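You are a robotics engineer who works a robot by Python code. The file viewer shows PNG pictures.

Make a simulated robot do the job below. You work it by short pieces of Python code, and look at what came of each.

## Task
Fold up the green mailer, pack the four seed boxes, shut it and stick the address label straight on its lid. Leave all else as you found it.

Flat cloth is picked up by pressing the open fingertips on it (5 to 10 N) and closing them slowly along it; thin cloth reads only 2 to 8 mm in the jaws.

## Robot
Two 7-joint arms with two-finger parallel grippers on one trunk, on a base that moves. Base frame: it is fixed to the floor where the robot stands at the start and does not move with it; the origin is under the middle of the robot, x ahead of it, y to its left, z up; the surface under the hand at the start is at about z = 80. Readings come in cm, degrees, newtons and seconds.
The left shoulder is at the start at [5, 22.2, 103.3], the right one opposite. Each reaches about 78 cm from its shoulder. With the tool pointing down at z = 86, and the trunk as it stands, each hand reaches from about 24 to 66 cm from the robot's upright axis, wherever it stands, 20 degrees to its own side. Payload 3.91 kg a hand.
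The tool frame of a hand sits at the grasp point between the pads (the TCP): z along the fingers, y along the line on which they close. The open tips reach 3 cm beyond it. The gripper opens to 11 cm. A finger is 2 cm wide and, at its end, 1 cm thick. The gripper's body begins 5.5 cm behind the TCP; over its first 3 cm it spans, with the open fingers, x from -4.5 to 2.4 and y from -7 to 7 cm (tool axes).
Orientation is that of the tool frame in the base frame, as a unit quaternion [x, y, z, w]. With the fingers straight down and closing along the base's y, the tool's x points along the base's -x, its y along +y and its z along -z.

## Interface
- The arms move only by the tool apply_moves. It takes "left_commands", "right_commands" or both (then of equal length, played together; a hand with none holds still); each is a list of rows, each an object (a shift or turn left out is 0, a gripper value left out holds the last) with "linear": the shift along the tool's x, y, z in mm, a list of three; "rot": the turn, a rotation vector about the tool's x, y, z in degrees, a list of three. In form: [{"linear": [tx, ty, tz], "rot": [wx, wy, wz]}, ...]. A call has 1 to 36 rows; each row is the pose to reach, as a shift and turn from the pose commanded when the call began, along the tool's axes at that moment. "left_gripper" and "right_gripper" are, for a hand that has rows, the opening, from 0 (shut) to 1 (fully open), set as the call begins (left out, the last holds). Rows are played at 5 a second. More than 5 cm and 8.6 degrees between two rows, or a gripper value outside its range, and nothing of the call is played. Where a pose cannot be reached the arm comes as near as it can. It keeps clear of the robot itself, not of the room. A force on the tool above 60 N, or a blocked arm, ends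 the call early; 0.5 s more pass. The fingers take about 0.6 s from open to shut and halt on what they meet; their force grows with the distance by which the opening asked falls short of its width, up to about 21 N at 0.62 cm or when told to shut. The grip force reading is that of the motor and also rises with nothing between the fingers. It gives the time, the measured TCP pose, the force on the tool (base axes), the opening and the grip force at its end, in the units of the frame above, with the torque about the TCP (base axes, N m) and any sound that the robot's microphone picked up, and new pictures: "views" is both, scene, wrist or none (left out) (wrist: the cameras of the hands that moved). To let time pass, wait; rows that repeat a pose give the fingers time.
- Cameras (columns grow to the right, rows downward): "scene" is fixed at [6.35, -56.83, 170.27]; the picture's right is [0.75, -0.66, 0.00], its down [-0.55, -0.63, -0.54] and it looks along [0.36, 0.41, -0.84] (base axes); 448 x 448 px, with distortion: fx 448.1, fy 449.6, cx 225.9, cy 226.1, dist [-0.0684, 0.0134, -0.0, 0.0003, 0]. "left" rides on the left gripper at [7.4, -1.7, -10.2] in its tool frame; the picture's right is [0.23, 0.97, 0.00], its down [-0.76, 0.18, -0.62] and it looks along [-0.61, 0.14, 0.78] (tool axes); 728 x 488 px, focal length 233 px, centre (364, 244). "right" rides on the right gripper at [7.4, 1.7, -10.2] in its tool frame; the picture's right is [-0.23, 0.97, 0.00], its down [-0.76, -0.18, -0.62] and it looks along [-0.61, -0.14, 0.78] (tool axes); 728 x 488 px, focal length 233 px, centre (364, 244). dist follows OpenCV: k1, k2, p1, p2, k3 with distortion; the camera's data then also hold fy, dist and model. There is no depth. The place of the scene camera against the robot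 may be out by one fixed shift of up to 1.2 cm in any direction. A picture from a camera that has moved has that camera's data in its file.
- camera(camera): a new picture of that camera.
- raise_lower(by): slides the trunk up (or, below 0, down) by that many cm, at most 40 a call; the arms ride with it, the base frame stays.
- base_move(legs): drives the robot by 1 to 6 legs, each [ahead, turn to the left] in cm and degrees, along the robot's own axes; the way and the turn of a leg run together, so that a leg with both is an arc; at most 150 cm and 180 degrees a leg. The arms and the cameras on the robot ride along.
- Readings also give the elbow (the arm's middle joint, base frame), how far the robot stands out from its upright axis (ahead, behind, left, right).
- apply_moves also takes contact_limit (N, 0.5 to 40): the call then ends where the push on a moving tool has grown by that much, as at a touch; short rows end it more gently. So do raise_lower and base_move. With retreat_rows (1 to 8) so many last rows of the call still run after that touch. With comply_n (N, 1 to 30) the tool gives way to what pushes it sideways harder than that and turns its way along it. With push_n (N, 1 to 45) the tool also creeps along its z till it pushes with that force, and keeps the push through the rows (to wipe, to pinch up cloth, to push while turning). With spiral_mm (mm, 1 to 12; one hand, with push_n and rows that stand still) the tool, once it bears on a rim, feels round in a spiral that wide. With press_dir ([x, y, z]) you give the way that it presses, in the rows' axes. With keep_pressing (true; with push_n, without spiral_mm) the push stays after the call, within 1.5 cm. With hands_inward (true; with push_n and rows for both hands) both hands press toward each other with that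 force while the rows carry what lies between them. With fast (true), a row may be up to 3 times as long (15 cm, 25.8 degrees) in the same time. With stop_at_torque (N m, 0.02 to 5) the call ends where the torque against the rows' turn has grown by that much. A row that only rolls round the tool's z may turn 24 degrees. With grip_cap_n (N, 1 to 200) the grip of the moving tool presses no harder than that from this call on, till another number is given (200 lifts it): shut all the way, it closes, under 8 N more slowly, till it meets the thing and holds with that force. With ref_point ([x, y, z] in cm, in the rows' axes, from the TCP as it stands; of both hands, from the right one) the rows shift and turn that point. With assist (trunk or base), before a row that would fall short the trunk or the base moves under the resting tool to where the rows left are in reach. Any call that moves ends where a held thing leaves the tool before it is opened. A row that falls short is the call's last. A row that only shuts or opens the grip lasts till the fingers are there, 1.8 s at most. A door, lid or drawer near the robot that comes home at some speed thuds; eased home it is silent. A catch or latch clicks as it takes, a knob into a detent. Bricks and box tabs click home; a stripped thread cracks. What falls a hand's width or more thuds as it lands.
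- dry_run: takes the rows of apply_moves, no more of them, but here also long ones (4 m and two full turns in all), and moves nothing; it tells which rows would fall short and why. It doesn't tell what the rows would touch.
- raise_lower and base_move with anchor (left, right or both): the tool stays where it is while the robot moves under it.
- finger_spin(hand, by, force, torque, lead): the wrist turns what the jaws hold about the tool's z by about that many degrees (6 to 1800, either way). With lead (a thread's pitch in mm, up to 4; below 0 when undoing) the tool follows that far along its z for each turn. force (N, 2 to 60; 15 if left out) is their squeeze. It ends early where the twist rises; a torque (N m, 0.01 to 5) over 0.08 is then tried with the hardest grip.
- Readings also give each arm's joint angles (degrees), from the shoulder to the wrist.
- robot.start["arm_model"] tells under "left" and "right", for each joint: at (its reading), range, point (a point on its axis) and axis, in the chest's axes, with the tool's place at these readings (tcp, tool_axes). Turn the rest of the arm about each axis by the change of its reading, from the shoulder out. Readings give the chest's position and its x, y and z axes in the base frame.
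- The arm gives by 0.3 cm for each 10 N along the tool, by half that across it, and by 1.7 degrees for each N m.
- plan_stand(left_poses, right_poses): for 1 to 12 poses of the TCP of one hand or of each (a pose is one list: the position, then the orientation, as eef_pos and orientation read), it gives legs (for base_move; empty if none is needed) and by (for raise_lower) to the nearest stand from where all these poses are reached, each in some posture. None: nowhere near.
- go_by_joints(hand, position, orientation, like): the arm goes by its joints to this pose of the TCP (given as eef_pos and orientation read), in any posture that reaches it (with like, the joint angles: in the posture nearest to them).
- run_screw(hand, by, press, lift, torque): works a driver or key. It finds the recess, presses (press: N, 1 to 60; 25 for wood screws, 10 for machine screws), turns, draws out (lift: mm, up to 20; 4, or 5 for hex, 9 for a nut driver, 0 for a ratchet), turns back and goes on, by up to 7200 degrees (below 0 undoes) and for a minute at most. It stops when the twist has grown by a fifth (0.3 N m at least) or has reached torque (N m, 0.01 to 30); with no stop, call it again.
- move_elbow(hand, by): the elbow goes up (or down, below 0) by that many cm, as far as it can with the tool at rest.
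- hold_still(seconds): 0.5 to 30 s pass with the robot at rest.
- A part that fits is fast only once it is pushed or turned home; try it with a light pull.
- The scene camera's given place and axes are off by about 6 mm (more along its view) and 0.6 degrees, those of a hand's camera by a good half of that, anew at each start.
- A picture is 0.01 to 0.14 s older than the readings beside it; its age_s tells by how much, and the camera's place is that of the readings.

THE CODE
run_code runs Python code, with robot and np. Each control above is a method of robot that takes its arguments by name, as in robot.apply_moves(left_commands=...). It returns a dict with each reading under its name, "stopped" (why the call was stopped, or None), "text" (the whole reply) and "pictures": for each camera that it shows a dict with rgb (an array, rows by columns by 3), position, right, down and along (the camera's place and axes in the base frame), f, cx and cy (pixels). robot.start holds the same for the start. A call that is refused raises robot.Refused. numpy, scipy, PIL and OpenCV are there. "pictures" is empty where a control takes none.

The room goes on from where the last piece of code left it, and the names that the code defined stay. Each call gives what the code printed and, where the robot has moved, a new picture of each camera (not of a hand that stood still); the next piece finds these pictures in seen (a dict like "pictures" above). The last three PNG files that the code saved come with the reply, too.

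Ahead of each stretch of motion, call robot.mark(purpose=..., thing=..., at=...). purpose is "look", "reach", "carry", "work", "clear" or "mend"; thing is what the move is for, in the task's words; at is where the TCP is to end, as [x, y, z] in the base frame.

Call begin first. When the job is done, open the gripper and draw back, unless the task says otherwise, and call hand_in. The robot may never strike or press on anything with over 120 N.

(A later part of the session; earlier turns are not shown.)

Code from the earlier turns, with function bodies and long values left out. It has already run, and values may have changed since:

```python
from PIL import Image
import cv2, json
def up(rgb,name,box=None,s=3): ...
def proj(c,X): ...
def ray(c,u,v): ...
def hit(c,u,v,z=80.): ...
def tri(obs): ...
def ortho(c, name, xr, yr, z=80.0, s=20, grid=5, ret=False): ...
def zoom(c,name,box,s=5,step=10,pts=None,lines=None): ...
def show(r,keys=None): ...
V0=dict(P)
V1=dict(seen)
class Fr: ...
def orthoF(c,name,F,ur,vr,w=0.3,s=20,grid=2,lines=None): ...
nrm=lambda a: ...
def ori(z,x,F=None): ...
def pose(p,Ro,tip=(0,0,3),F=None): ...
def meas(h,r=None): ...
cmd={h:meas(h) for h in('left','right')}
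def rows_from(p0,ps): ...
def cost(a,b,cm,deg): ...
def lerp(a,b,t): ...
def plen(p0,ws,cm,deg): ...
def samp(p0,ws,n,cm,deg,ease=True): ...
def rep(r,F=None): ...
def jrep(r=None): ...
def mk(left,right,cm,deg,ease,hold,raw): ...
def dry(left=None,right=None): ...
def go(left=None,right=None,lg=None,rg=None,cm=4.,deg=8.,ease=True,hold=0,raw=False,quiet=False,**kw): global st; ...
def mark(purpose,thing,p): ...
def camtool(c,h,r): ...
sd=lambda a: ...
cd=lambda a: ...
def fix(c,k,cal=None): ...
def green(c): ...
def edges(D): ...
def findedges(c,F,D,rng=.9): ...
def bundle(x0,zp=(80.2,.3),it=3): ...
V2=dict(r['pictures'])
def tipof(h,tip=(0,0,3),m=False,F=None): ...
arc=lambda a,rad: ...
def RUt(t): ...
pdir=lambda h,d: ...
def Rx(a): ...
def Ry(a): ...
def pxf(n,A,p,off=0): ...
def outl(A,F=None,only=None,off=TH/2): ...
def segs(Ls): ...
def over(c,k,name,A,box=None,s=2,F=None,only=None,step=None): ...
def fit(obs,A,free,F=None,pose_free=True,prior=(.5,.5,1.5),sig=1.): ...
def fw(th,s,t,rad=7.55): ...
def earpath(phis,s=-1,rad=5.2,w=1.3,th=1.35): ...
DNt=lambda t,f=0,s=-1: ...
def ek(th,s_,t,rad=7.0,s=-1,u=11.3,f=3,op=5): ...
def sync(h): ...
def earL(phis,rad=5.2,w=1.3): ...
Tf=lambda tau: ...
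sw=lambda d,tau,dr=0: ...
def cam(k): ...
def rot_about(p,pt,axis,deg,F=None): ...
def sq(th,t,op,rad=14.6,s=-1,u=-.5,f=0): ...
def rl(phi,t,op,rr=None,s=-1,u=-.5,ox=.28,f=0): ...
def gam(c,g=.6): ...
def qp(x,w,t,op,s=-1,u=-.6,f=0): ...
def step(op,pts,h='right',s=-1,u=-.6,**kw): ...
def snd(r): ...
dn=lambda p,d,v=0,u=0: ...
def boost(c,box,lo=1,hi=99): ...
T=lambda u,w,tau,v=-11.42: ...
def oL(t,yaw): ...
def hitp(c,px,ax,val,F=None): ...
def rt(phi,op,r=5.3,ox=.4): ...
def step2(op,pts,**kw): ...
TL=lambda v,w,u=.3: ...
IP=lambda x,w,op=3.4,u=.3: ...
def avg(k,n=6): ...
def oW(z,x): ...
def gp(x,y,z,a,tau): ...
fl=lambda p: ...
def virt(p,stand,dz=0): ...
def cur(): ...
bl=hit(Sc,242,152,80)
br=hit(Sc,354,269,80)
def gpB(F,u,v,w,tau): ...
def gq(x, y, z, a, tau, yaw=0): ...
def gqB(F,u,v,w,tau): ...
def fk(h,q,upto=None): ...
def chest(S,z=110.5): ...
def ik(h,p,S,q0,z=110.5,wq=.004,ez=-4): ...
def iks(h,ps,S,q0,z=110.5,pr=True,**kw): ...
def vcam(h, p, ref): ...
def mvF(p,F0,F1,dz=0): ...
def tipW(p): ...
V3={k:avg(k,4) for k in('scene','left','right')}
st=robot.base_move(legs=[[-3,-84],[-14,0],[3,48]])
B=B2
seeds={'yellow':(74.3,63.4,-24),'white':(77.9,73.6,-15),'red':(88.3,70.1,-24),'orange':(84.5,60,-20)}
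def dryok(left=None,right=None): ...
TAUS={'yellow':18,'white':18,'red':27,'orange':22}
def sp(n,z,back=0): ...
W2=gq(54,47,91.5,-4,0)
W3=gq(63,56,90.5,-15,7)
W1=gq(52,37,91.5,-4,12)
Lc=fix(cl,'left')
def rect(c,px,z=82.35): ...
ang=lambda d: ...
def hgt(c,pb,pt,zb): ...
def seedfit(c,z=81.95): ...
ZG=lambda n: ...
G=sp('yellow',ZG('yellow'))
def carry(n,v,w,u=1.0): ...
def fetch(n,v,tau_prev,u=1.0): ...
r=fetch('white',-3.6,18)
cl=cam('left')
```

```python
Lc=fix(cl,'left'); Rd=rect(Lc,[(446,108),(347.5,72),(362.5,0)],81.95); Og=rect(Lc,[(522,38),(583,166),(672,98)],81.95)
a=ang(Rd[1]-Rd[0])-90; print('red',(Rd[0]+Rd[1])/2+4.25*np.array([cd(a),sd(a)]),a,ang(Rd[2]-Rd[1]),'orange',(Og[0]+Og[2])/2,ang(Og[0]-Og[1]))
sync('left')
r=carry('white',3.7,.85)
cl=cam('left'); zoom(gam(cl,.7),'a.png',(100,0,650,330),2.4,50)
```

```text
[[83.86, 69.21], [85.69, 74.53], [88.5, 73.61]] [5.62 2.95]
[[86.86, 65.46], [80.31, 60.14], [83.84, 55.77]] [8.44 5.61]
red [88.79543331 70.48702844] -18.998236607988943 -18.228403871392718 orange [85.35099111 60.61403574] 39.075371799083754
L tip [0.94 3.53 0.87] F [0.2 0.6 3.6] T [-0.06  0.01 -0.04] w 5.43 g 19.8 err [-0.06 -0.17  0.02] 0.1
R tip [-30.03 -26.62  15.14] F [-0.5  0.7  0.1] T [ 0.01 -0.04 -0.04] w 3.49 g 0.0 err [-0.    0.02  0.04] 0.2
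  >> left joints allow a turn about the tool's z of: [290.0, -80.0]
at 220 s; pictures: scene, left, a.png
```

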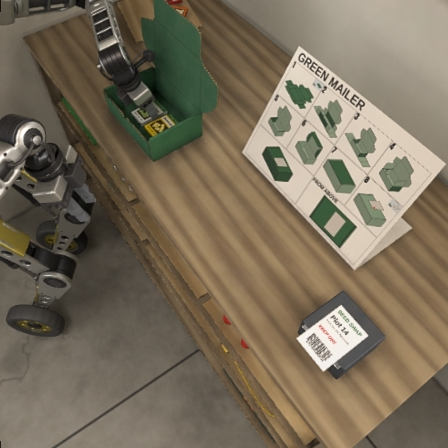

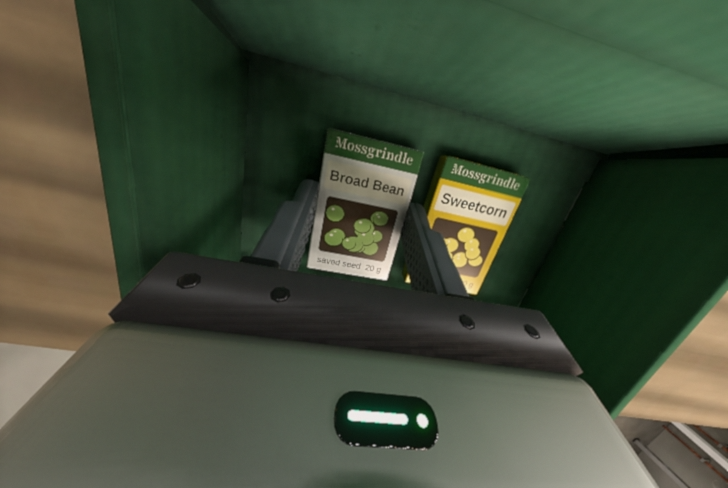

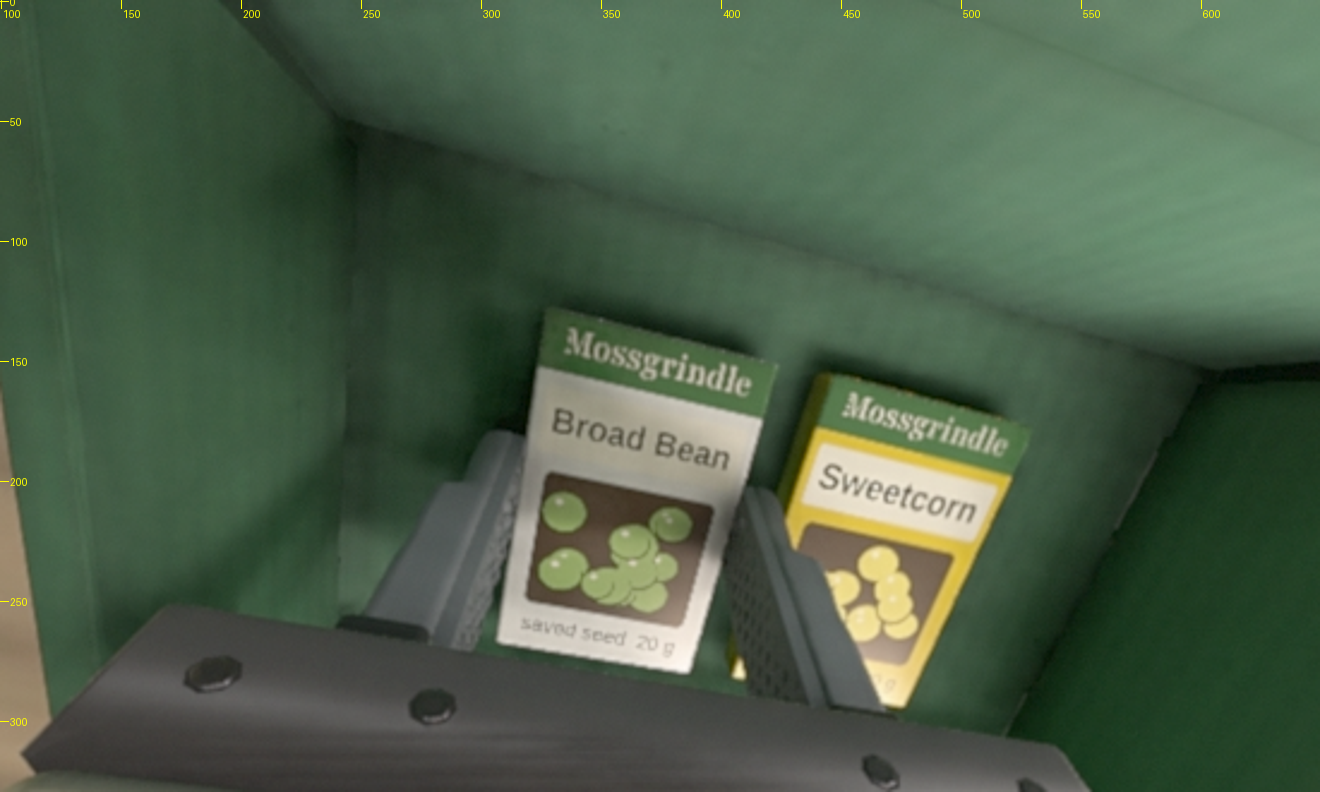

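```python
seeds['red']=(88.75,70.55,-19.1); seeds['orange']=(85.33,60.75,39.2)
def fetch(n,v,tau_prev,u=1.0,op=6.15):
    x,y,a=seeds[n]; tau=TAUS[n]
    path=[gqB(B,u-.5,v,9.5,tau_prev),W1,W2]
    path+=[gq(63,55,90.5,5,7),gq(76,59,88.5,25,tau*.7)] if n=='orange' else [W3,gq(76,63,88.5,-17,tau*.7)]
    path+=[sp(n,85.5,.8),sp(n,82.8),sp(n,ZG(n))]
    if not dryok(left=path): return None
    w0=tipof('left')[2]
    mark('clear','seed box',path[0]); go(left=[cmd['left'],gqB(B,u-.1,v,w0+1.2,tau_prev),gqB(B,u-.2,v,w0+3.5,tau_prev)],lg=op,raw=True,quiet=True)
    mark('reach',n+' seed box',path[-1])
    r=go(left=path,lg=7.4,cm=4,deg=8,hold=1)
    if not r['stopped'] and 'out of reach' not in r['text'] and abs(r['left_wrist_force'][2])<5: r=go(left=[cmd['left']],lg=4.9,raw=True,hold=1)
    return r
r=fetch('orange',3.7,18); print(st['left_elbow'])
cl=cam('left'); zoom(cl,'a.png',(150,0,600,300),2.8,50)
```

```text
L tip [32.32 37.42  1.33] F [ 0.2 -1.3 -0.6] T [-0.    0.01  0.03] w 7.41 g 0.0 err [-0.21  0.02  0.04] 0.3
R tip [-30.01 -26.64  15.11] F [ 0.  -0.5  0.1] T [-0.01  0.03  0.01] w 3.49 g 0.1 err [0.02 0.   0.01] 0.2
  >> left joints allow a turn about the tool's z of: [240.0, -100.0]
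L tip [32.32 37.41  1.35] F [-0.2 -0.   0. ] T [-0.03  0.02 -0.02] w 5.45 g 19.4 err [-0.21  0.01  0.06] 0.3
R tip [-30.01 -26.62  15.1 ] F [-0.   0.5 -0.2] T [-0.01 -0.    0.01] w 3.49 g 0.1 err [0.02 0.01 0.  ] 0.0
  >> left_mean force: [-0.04, -0.02, 0.25] | right_mean force: [0.03, 0.18, 0.03] | left joints allow a turn about the tool's z of: [240.0, -100.0]
[53.38, 67.24, 107.01]
at 227 s; pictures: scene, left, a.png
```

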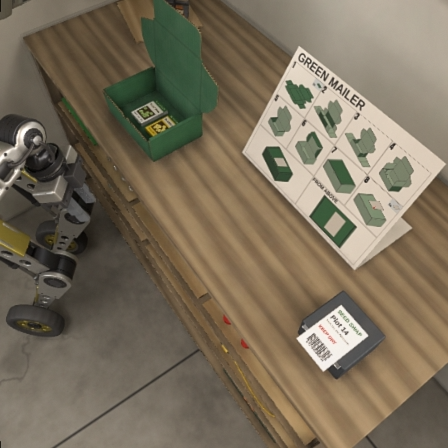

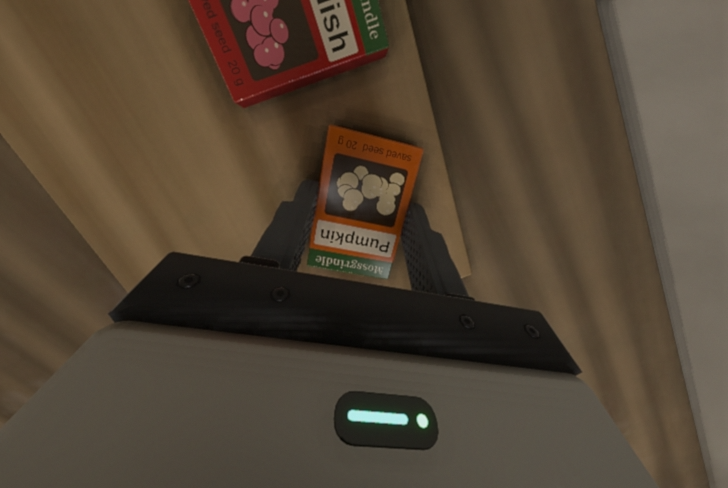

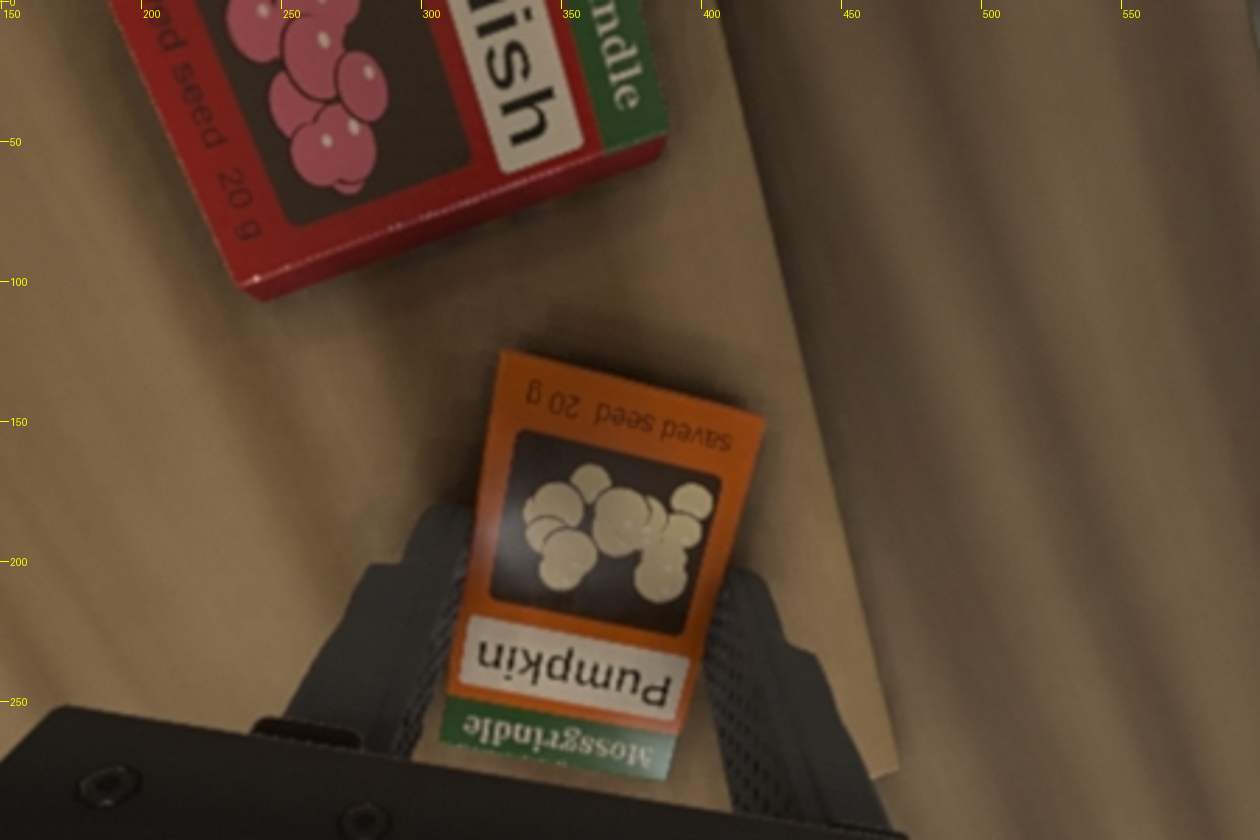

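```python
def carry(n,v,w,u=1.0):
    tau=TAUS[n]
    path=[sp(n,85.5,.8)]
    path+=[gq(76,59,88.5,25,tau*.7),gq(63,55,90.5,5,7)] if n=='orange' else [gq(76,63,88.5,-17,tau*.7),W3]
    path+=[gq(54,47,92.3,-4,1),W1,gqB(B,u-.5,v,10,tau),gqB(B,u,v,w+2,tau),gqB(B,u,v,w,tau)]
    mark('carry',n+' seed box',path[-1])
    if not dryok(left=path): return None
    return go(left=path,cm=4,deg=8,hold=1)
sync('left')
r=carry('orange',-3.45,2.05)
cl=cam('left'); zoom(gam(cl,.7),'a.png',(100,0,650,330),2.4,50)
```

```text
L tip [ 1.06 -3.38  1.89] F [-0.1 -0.2  9.5] T [0.17 0.09 0.03] w 5.45 g 20.3 err [ 0.05  0.06 -0.16] 0.3
R tip [-30.26 -26.63  15.16] F [ 0.2 -0.5  0.5] T [0.02 0.01 0.  ] w 3.49 g 0.1 err [-0.23  0.01  0.06] 0.2
  >> left joints allow a turn about the tool's z of: [290.0, -80.0]
at 231 s; pictures: scene, left, a.png
```

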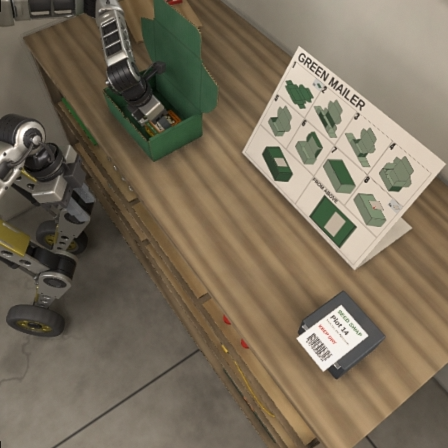

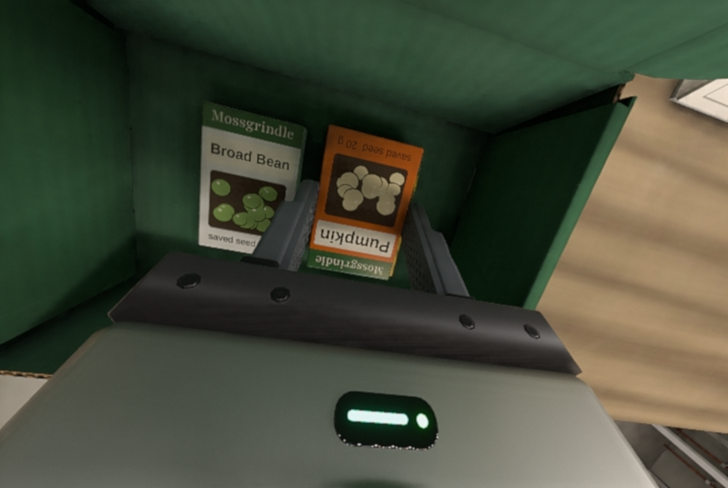

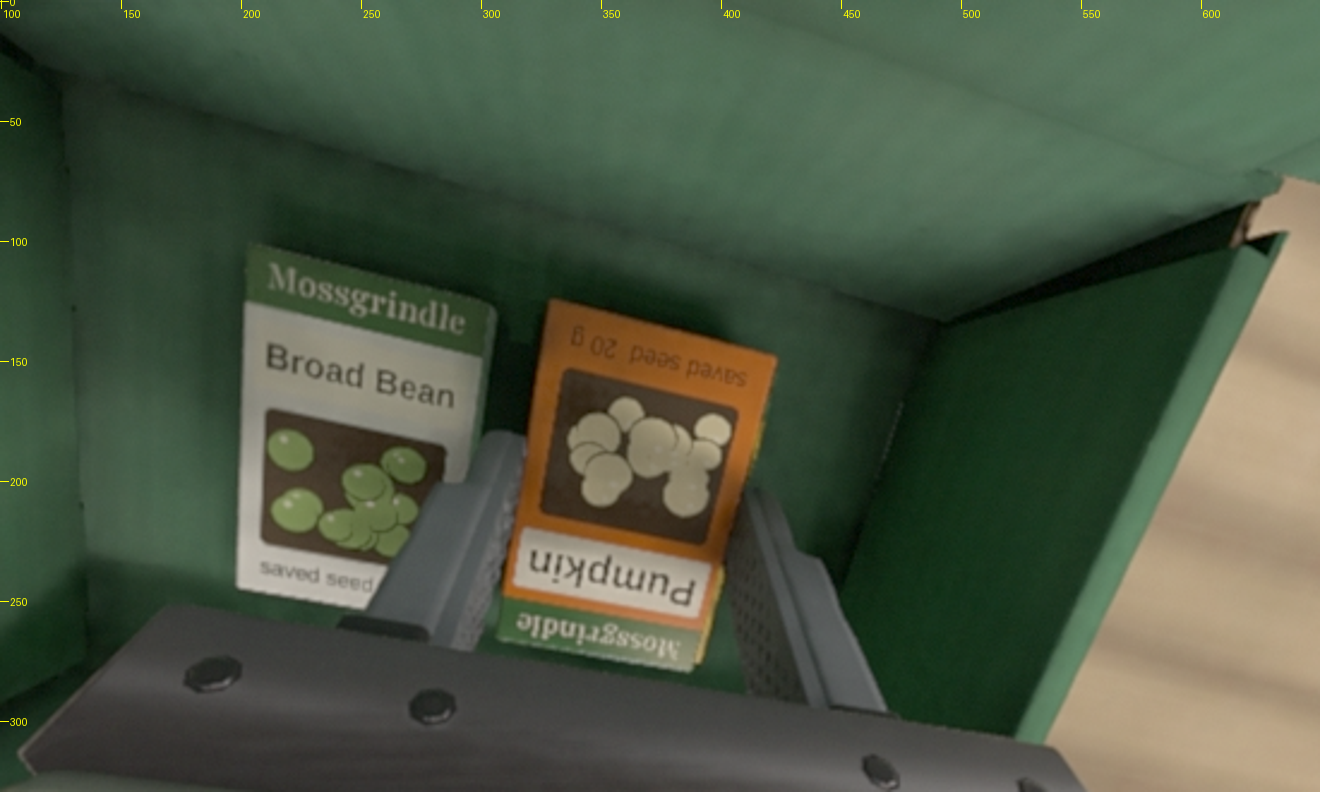

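```python
sync('left'); pm=meas('left')
def fetch(n,v,tau_prev,u=1.0,op=6.15):
    x,y,a=seeds[n]; tau=TAUS[n]
    path=[gqB(B,u-.5,v,10.5,tau_prev),W1,W2,W3,gq(76,63,88.5,-17,tau*.7),sp(n,85.5,.8),sp(n,82.8),sp(n,ZG(n))]
    if not dryok(left=path): return None
    w0=tipof('left',m=True)[2]
    mark('clear','seed box',path[0]); go(left=[pm,gqB(B,u-.1,v,w0+1.2,tau_prev),gqB(B,u-.2,v,w0+3.5,tau_prev)],lg=op,raw=True,quiet=True)
    mark('reach',n+' seed box',path[-1])
    r=go(left=path,lg=7.4,cm=4,deg=8,hold=1)
    if not r['stopped'] and 'out of reach' not in r['text'] and abs(r['left_wrist_force'][2])<5: r=go(left=[cmd['left']],lg=4.9,raw=True,hold=1)
    return r
r=fetch('red',-3.4,22); print(st['left_elbow'])
cl=cam('left'); zoom(cl,'a.png',(150,0,600,300),2.8,50)
```

```text
L tip [35.23 46.93  1.53] F [ 0.  -0.5  0.3] T [-0.02 -0.05  0.02] w 7.42 g 0.1 err [-0.19 -0.18  0.16] 0.3
R tip [-30.17 -26.74  15.1 ] F [-0.2 -0.5 -0.4] T [-0.    0.02  0.  ] w 3.49 g 0.1 err [-0.14 -0.1   0.  ] 0.2
  >> left joints allow a turn about the tool's z of: [140.0, -200.0]
L tip [35.24 46.93  1.53] F [-0.3  0.6  0.5] T [ 0.03 -0.01  0.01] w 5.44 g 20.3 err [-0.18 -0.18  0.16] 0.3
R tip [-30.17 -26.72  15.1 ] F [ 0.3  1.  -0.3] T [ 0.01  0.05 -0.04] w 3.49 g 0.0 err [-0.13 -0.09  0.  ] 0.0
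  >> left_mean force: [-0.01, 0.09, 0.07] | right_mean force: [-0.09, 0.13, 0.02] | left joints allow a turn about the tool's z of: [140.0, -200.0]
[51.42, 71.7, 107.72]
at 238 s; pictures: scene, left, a.png
```

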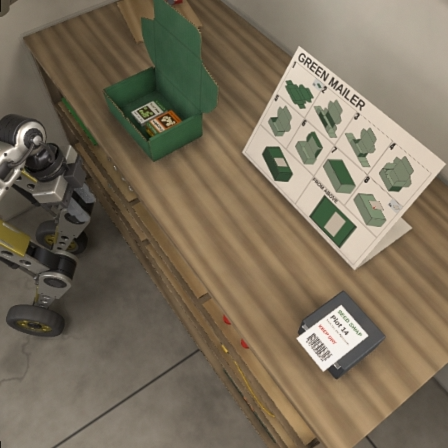

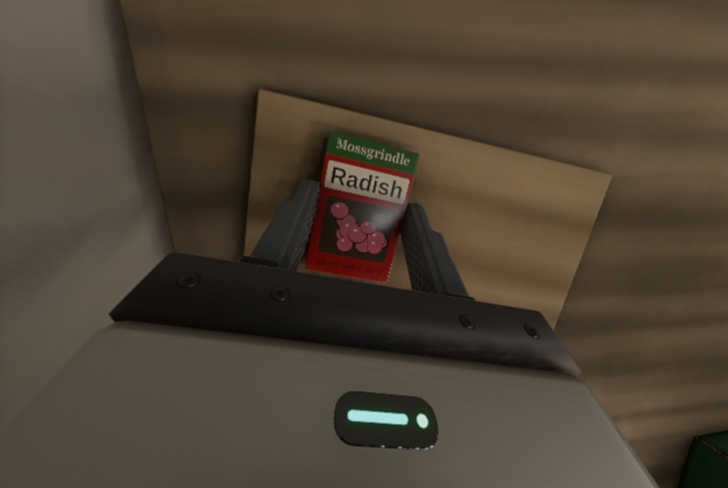

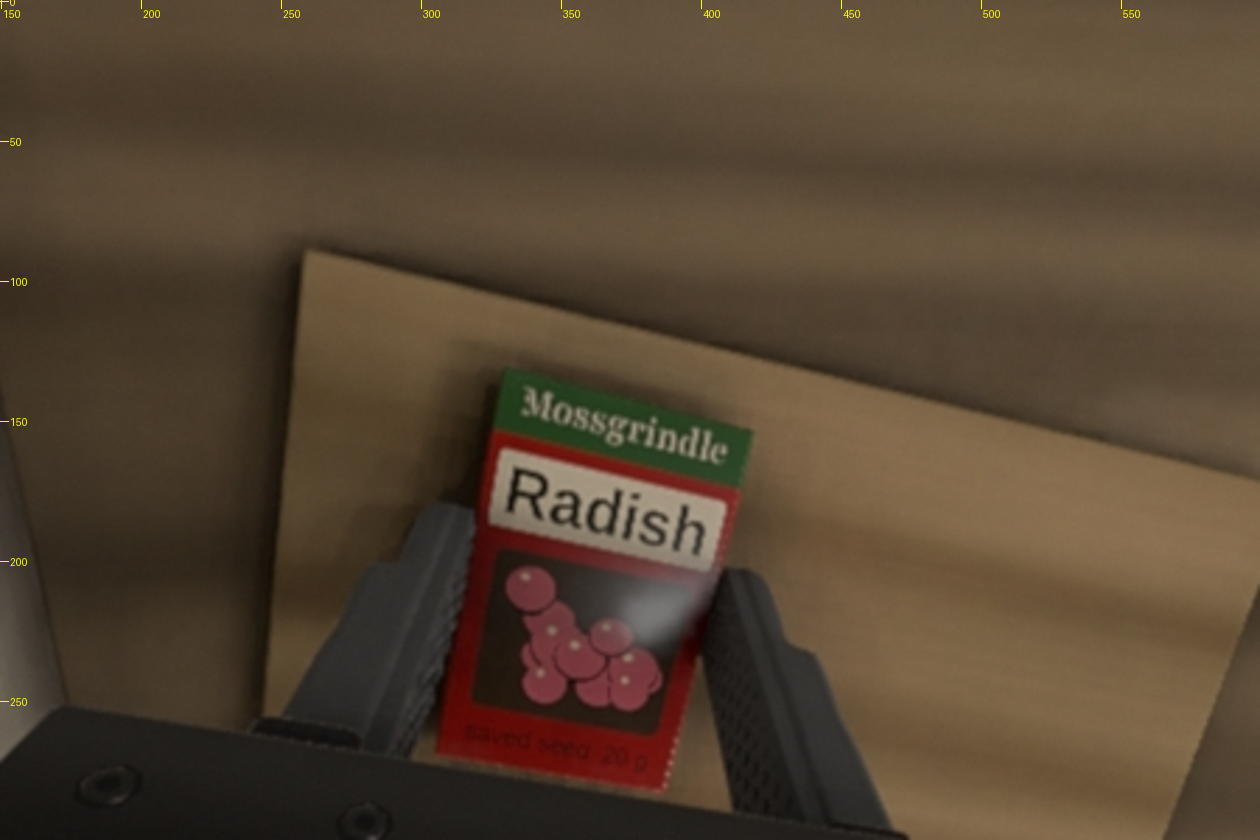

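```python
sync('left')
r=carry('red',3.6,2.35,1.25)
cl=cam('left'); zoom(gam(cl,.7),'a.png',(100,0,650,330),2.4,50)
```

```text
L tip [1.55 3.72 2.15] F [1.1 0.5 5.3] T [-0.03  0.14 -0.03] w 5.45 g 20.1 err [ 0.29  0.12 -0.2 ] 0.3
R tip [-30.17 -26.72  15.08] F [-0.2 -0.3  0.5] T [0.01 0.   0.01] w 3.49 g 0.0 err [-0.15 -0.08 -0.02] 0.2
  >> left joints allow a turn about the tool's z of: [310.0, -80.0]
at 242 s; pictures: scene, left, a.png
```

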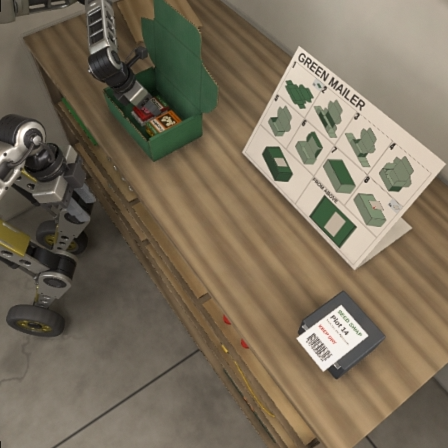

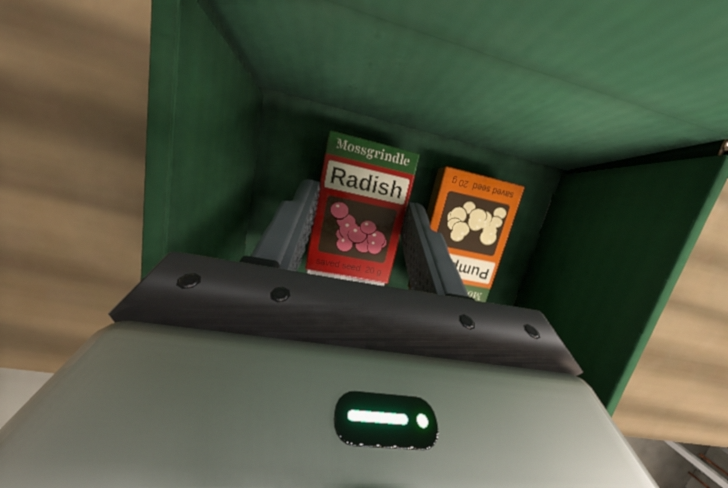

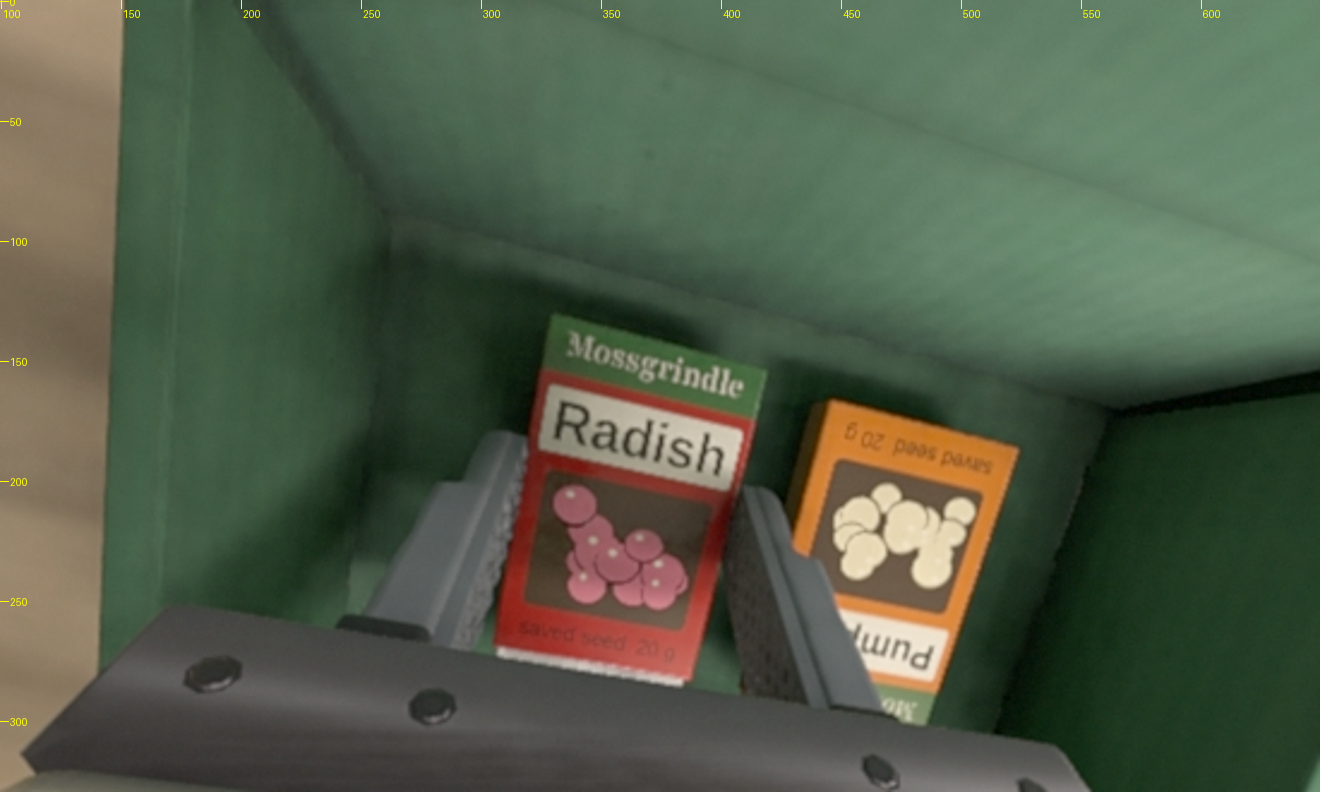

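```python
cs=avg('scene',8)
zoom(cs,'a.png',(285,280,395,390),10,10)
zoom(gam(V3['right'],.7),'b.png',(0,210,170,320),7,10)
for nm,V in(('V0',V0),('V1',V1),('V2',V2)):
    for k in('left','right'):
        c=V[k]; print(nm,k,proj(c,np.array([40,-47,86.])).round(0))
zoom(gam(V0['right'],.8),'c.png',(0,0,364,330),3.2,20)
```

```text
V0 left [-439. -221.]
V0 right [167. 249.]
V1 left [-448.  -97.]
V1 right [114. 279.]
V2 left [-10000.   1031.]
V2 right [-10000.    651.]
at 242 s; pictures: a.png, b.png, c.png
```

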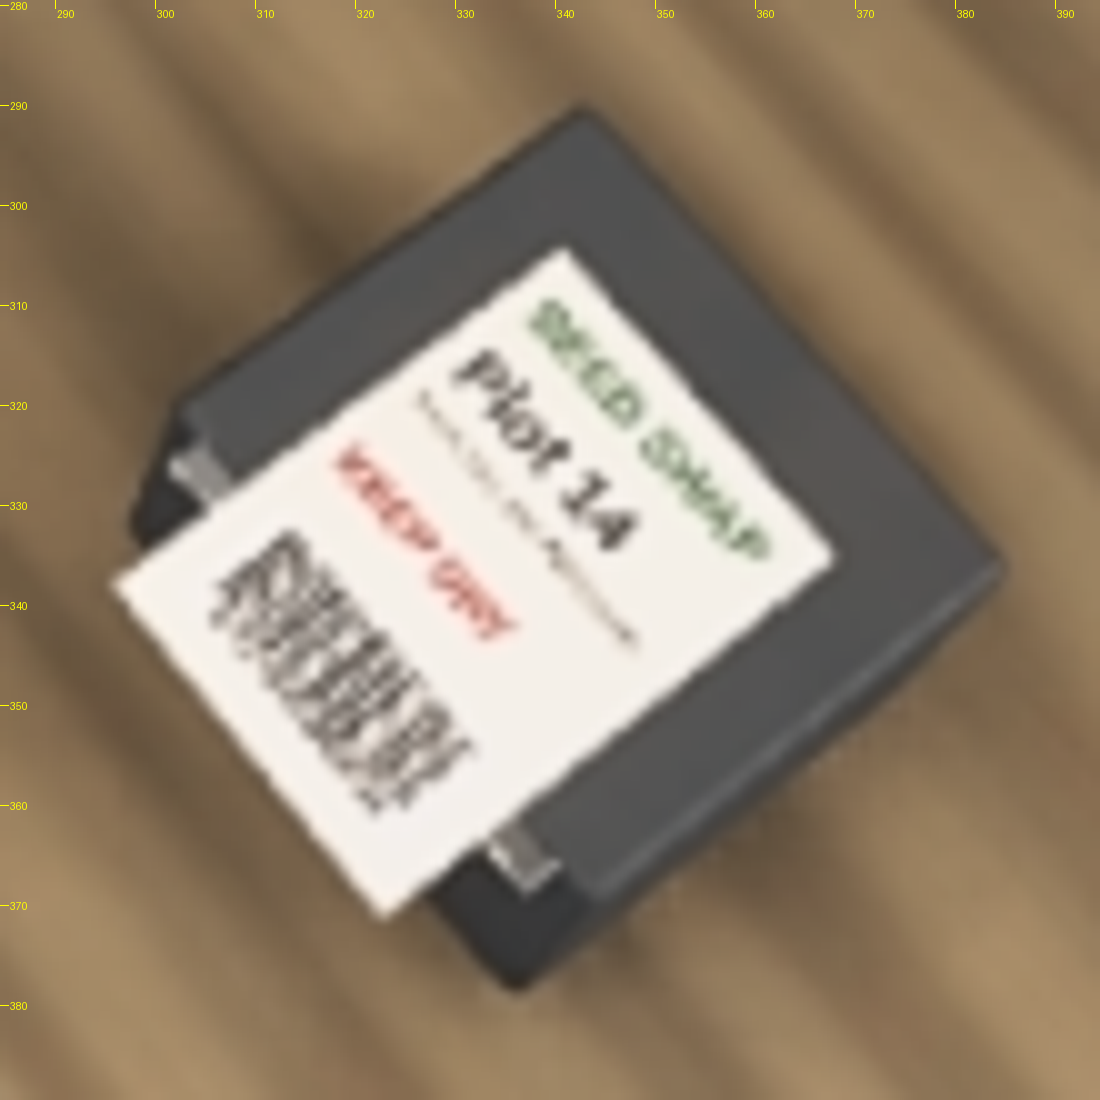

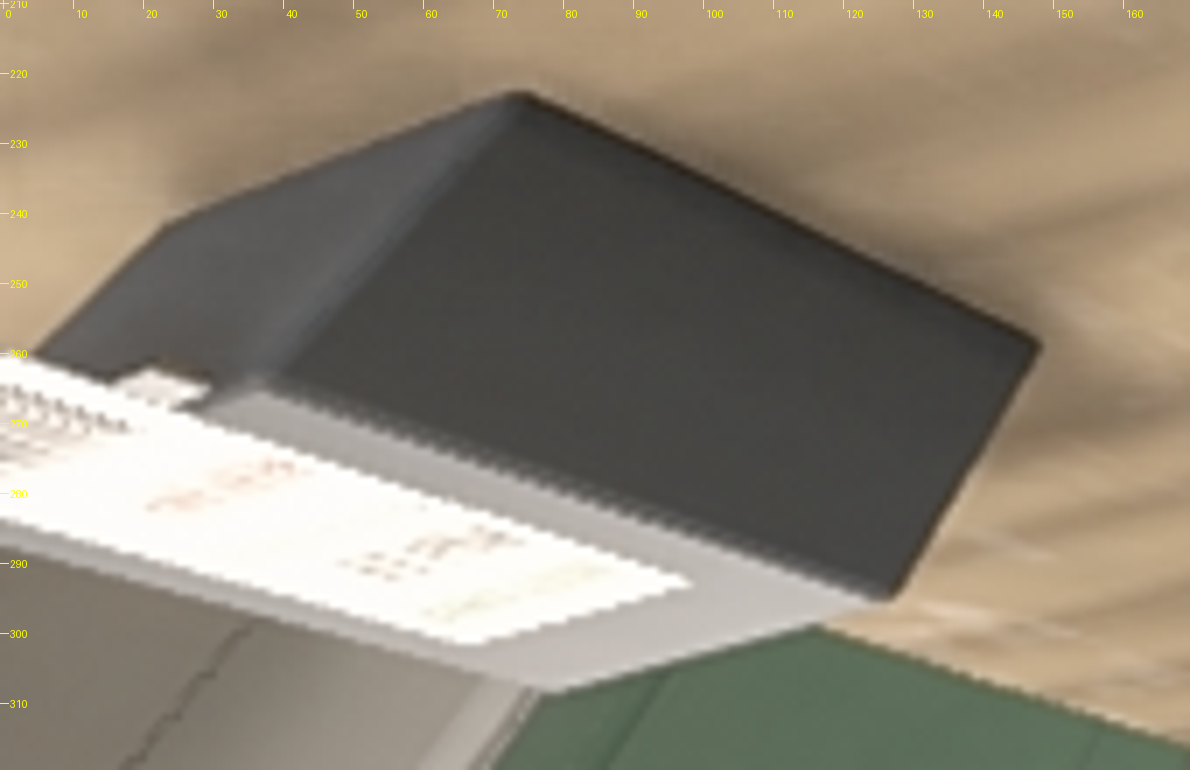

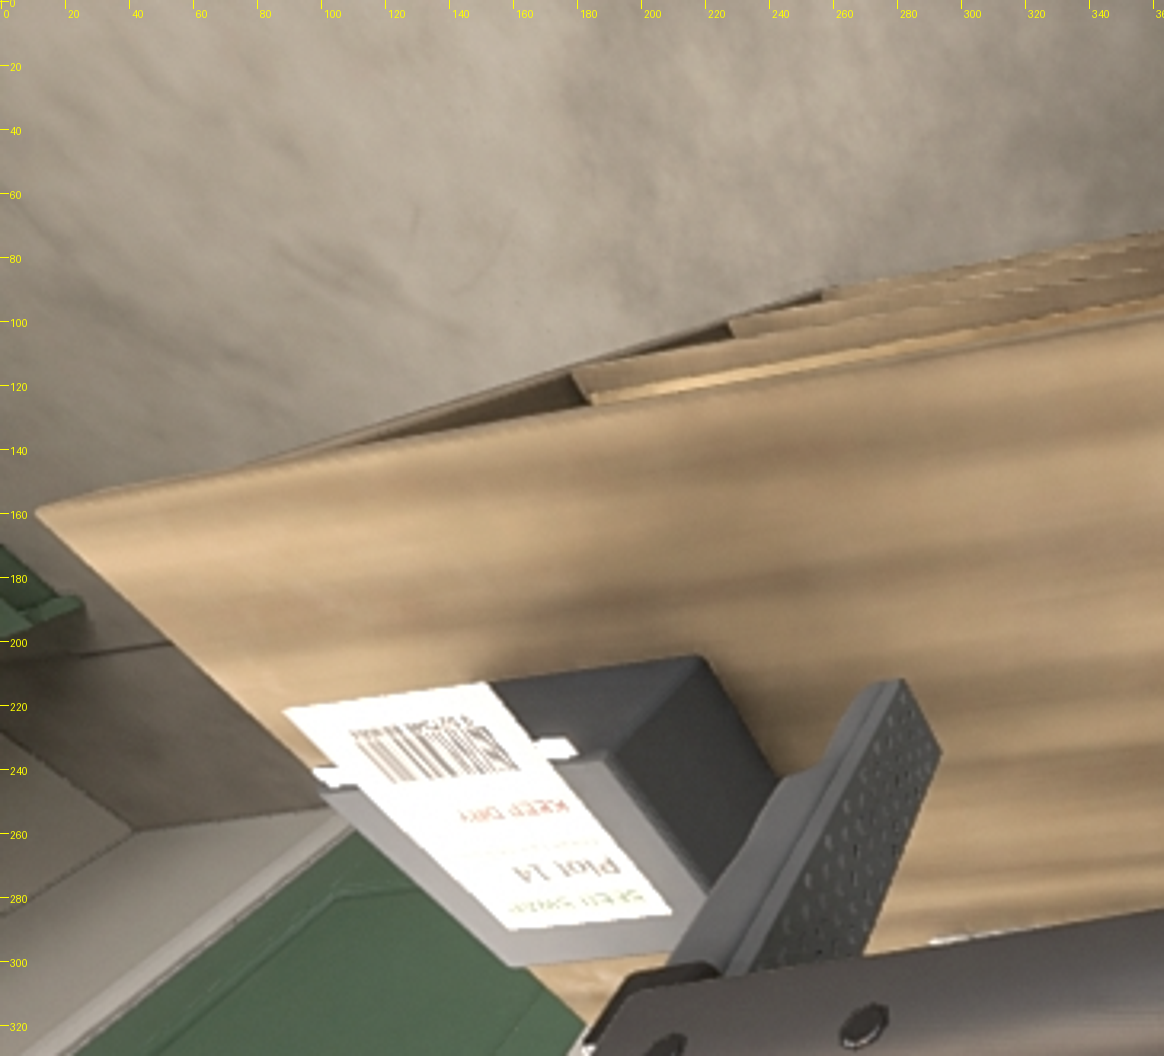

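```python
Sc=fix(cs,'scene'); r0=fix(V0['right'],'right'); r3=fix(V3['right'],'right')
LC={'nl':[(Sc,295.3,338),(r0,151.5,212.5)],'nr':[(Sc,322.7,371.5),(r0,88,221.5)],'fl':[(Sc,340.7,304),(r0,209.5,284.5),(r3,98.5,292.7)],'fr':[(Sc,368.2,335.3),(r0,158.5,290),(r3,66,301.7)],
'bnl':[(Sc,302.5,320),(r0,189,235.5),(r3,37,264)],'bfl':[(Sc,342.7,289.5),(r3,126.5,295.5)],'bfr':[(Sc,385,336),(r0,159,301.5),(r3,78,308.5)],'base_nl':[(Sc,297,332),(r0,218,204.5),(r3,74,222.5)],'base_nr':[(Sc,336,379),(r3,23,241.5)]}
LP_={}
for k,o in LC.items(): X,e=tri(o); LP_[k]=X; print(k,X.round(2),[list(a) for a in e])
print('width',np.linalg.norm(LP_['nl']-LP_['nr']),np.linalg.norm(LP_['fl']-LP_['fr']),'len',np.linalg.norm(LP_['nl']-LP_['fl']),np.linalg.norm(LP_['nr']-LP_['fr']),'dir',ang(LP_['fl']+LP_['fr']-LP_['nl']-LP_['nr']))
# the card, rectified
tl=np.array([77.1,.6,106.1]); e1=nrm(br-bl); e2=nrm(tl-bl); s=24
X,Y=np.meshgrid(np.arange(0,42,1/s),np.arange(31,0,-1/s)); uv=proj(Sc,bl+X[...,None]*e1+Y[...,None]*e2).astype('float32')
Image.fromarray(cv2.remap(np.asarray(cs['rgb']).astype('uint8'),uv[...,0],uv[...,1],cv2.INTER_CUBIC)).save('a.png')
```

```text
nl [ 34.73 -43.79  87.32] [[np.float64(-0.1), np.float64(0.1)], [np.float64(0.1), np.float64(0.2)]]
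nr [ 34.1  -51.48  87.27] [[np.float64(-0.1), np.float64(0.1)], [np.float64(0.1), np.float64(0.2)]]
fl [ 46.11 -44.85  87.54] [[np.float64(-0.4), np.float64(0.7)], [np.float64(0.6), np.float64(0.5)], [np.float64(0.1), np.float64(0.3)]]
fr [ 45.45 -52.51  87.5 ] [[np.float64(-0.2), np.float64(0.4)], [np.float64(0.3), np.float64(0.3)], [np.float64(0.1), np.float64(0.2)]]
bnl [ 38.34 -42.15  87.21] [[np.float64(-0.0), np.float64(0.1)], [np.float64(0.1), np.float64(0.0)], [np.float64(0.0), np.float64(0.1)]]
bfl [ 48.86 -42.97  87.41] [[np.float64(-0.2), np.float64(0.3)], [np.float64(0.4), np.float64(0.3)]]
bfr [ 47.82 -54.71  87.38] [[np.float64(-0.3), np.float64(0.4)], [np.float64(0.2), np.float64(0.6)], [np.float64(0.1), np.float64(-0.0)]]
base_nl [ 38.3  -42.1   80.14] [[np.float64(0.1), np.float64(0.2)], [np.float64(0.7), np.float64(-0.1)], [np.float64(-0.5), np.float64(0.3)]]
base_nr [ 37.29 -53.82  80.11] [[np.float64(-0.3), np.float64(0.3)], [np.float64(0.7), np.float64(0.4)]]
width 7.717609924761979 7.6943857985903685 len 11.429936800830552 11.38980800861751 dir -5.26172350716121
at 242 s; pictures: a.png
```

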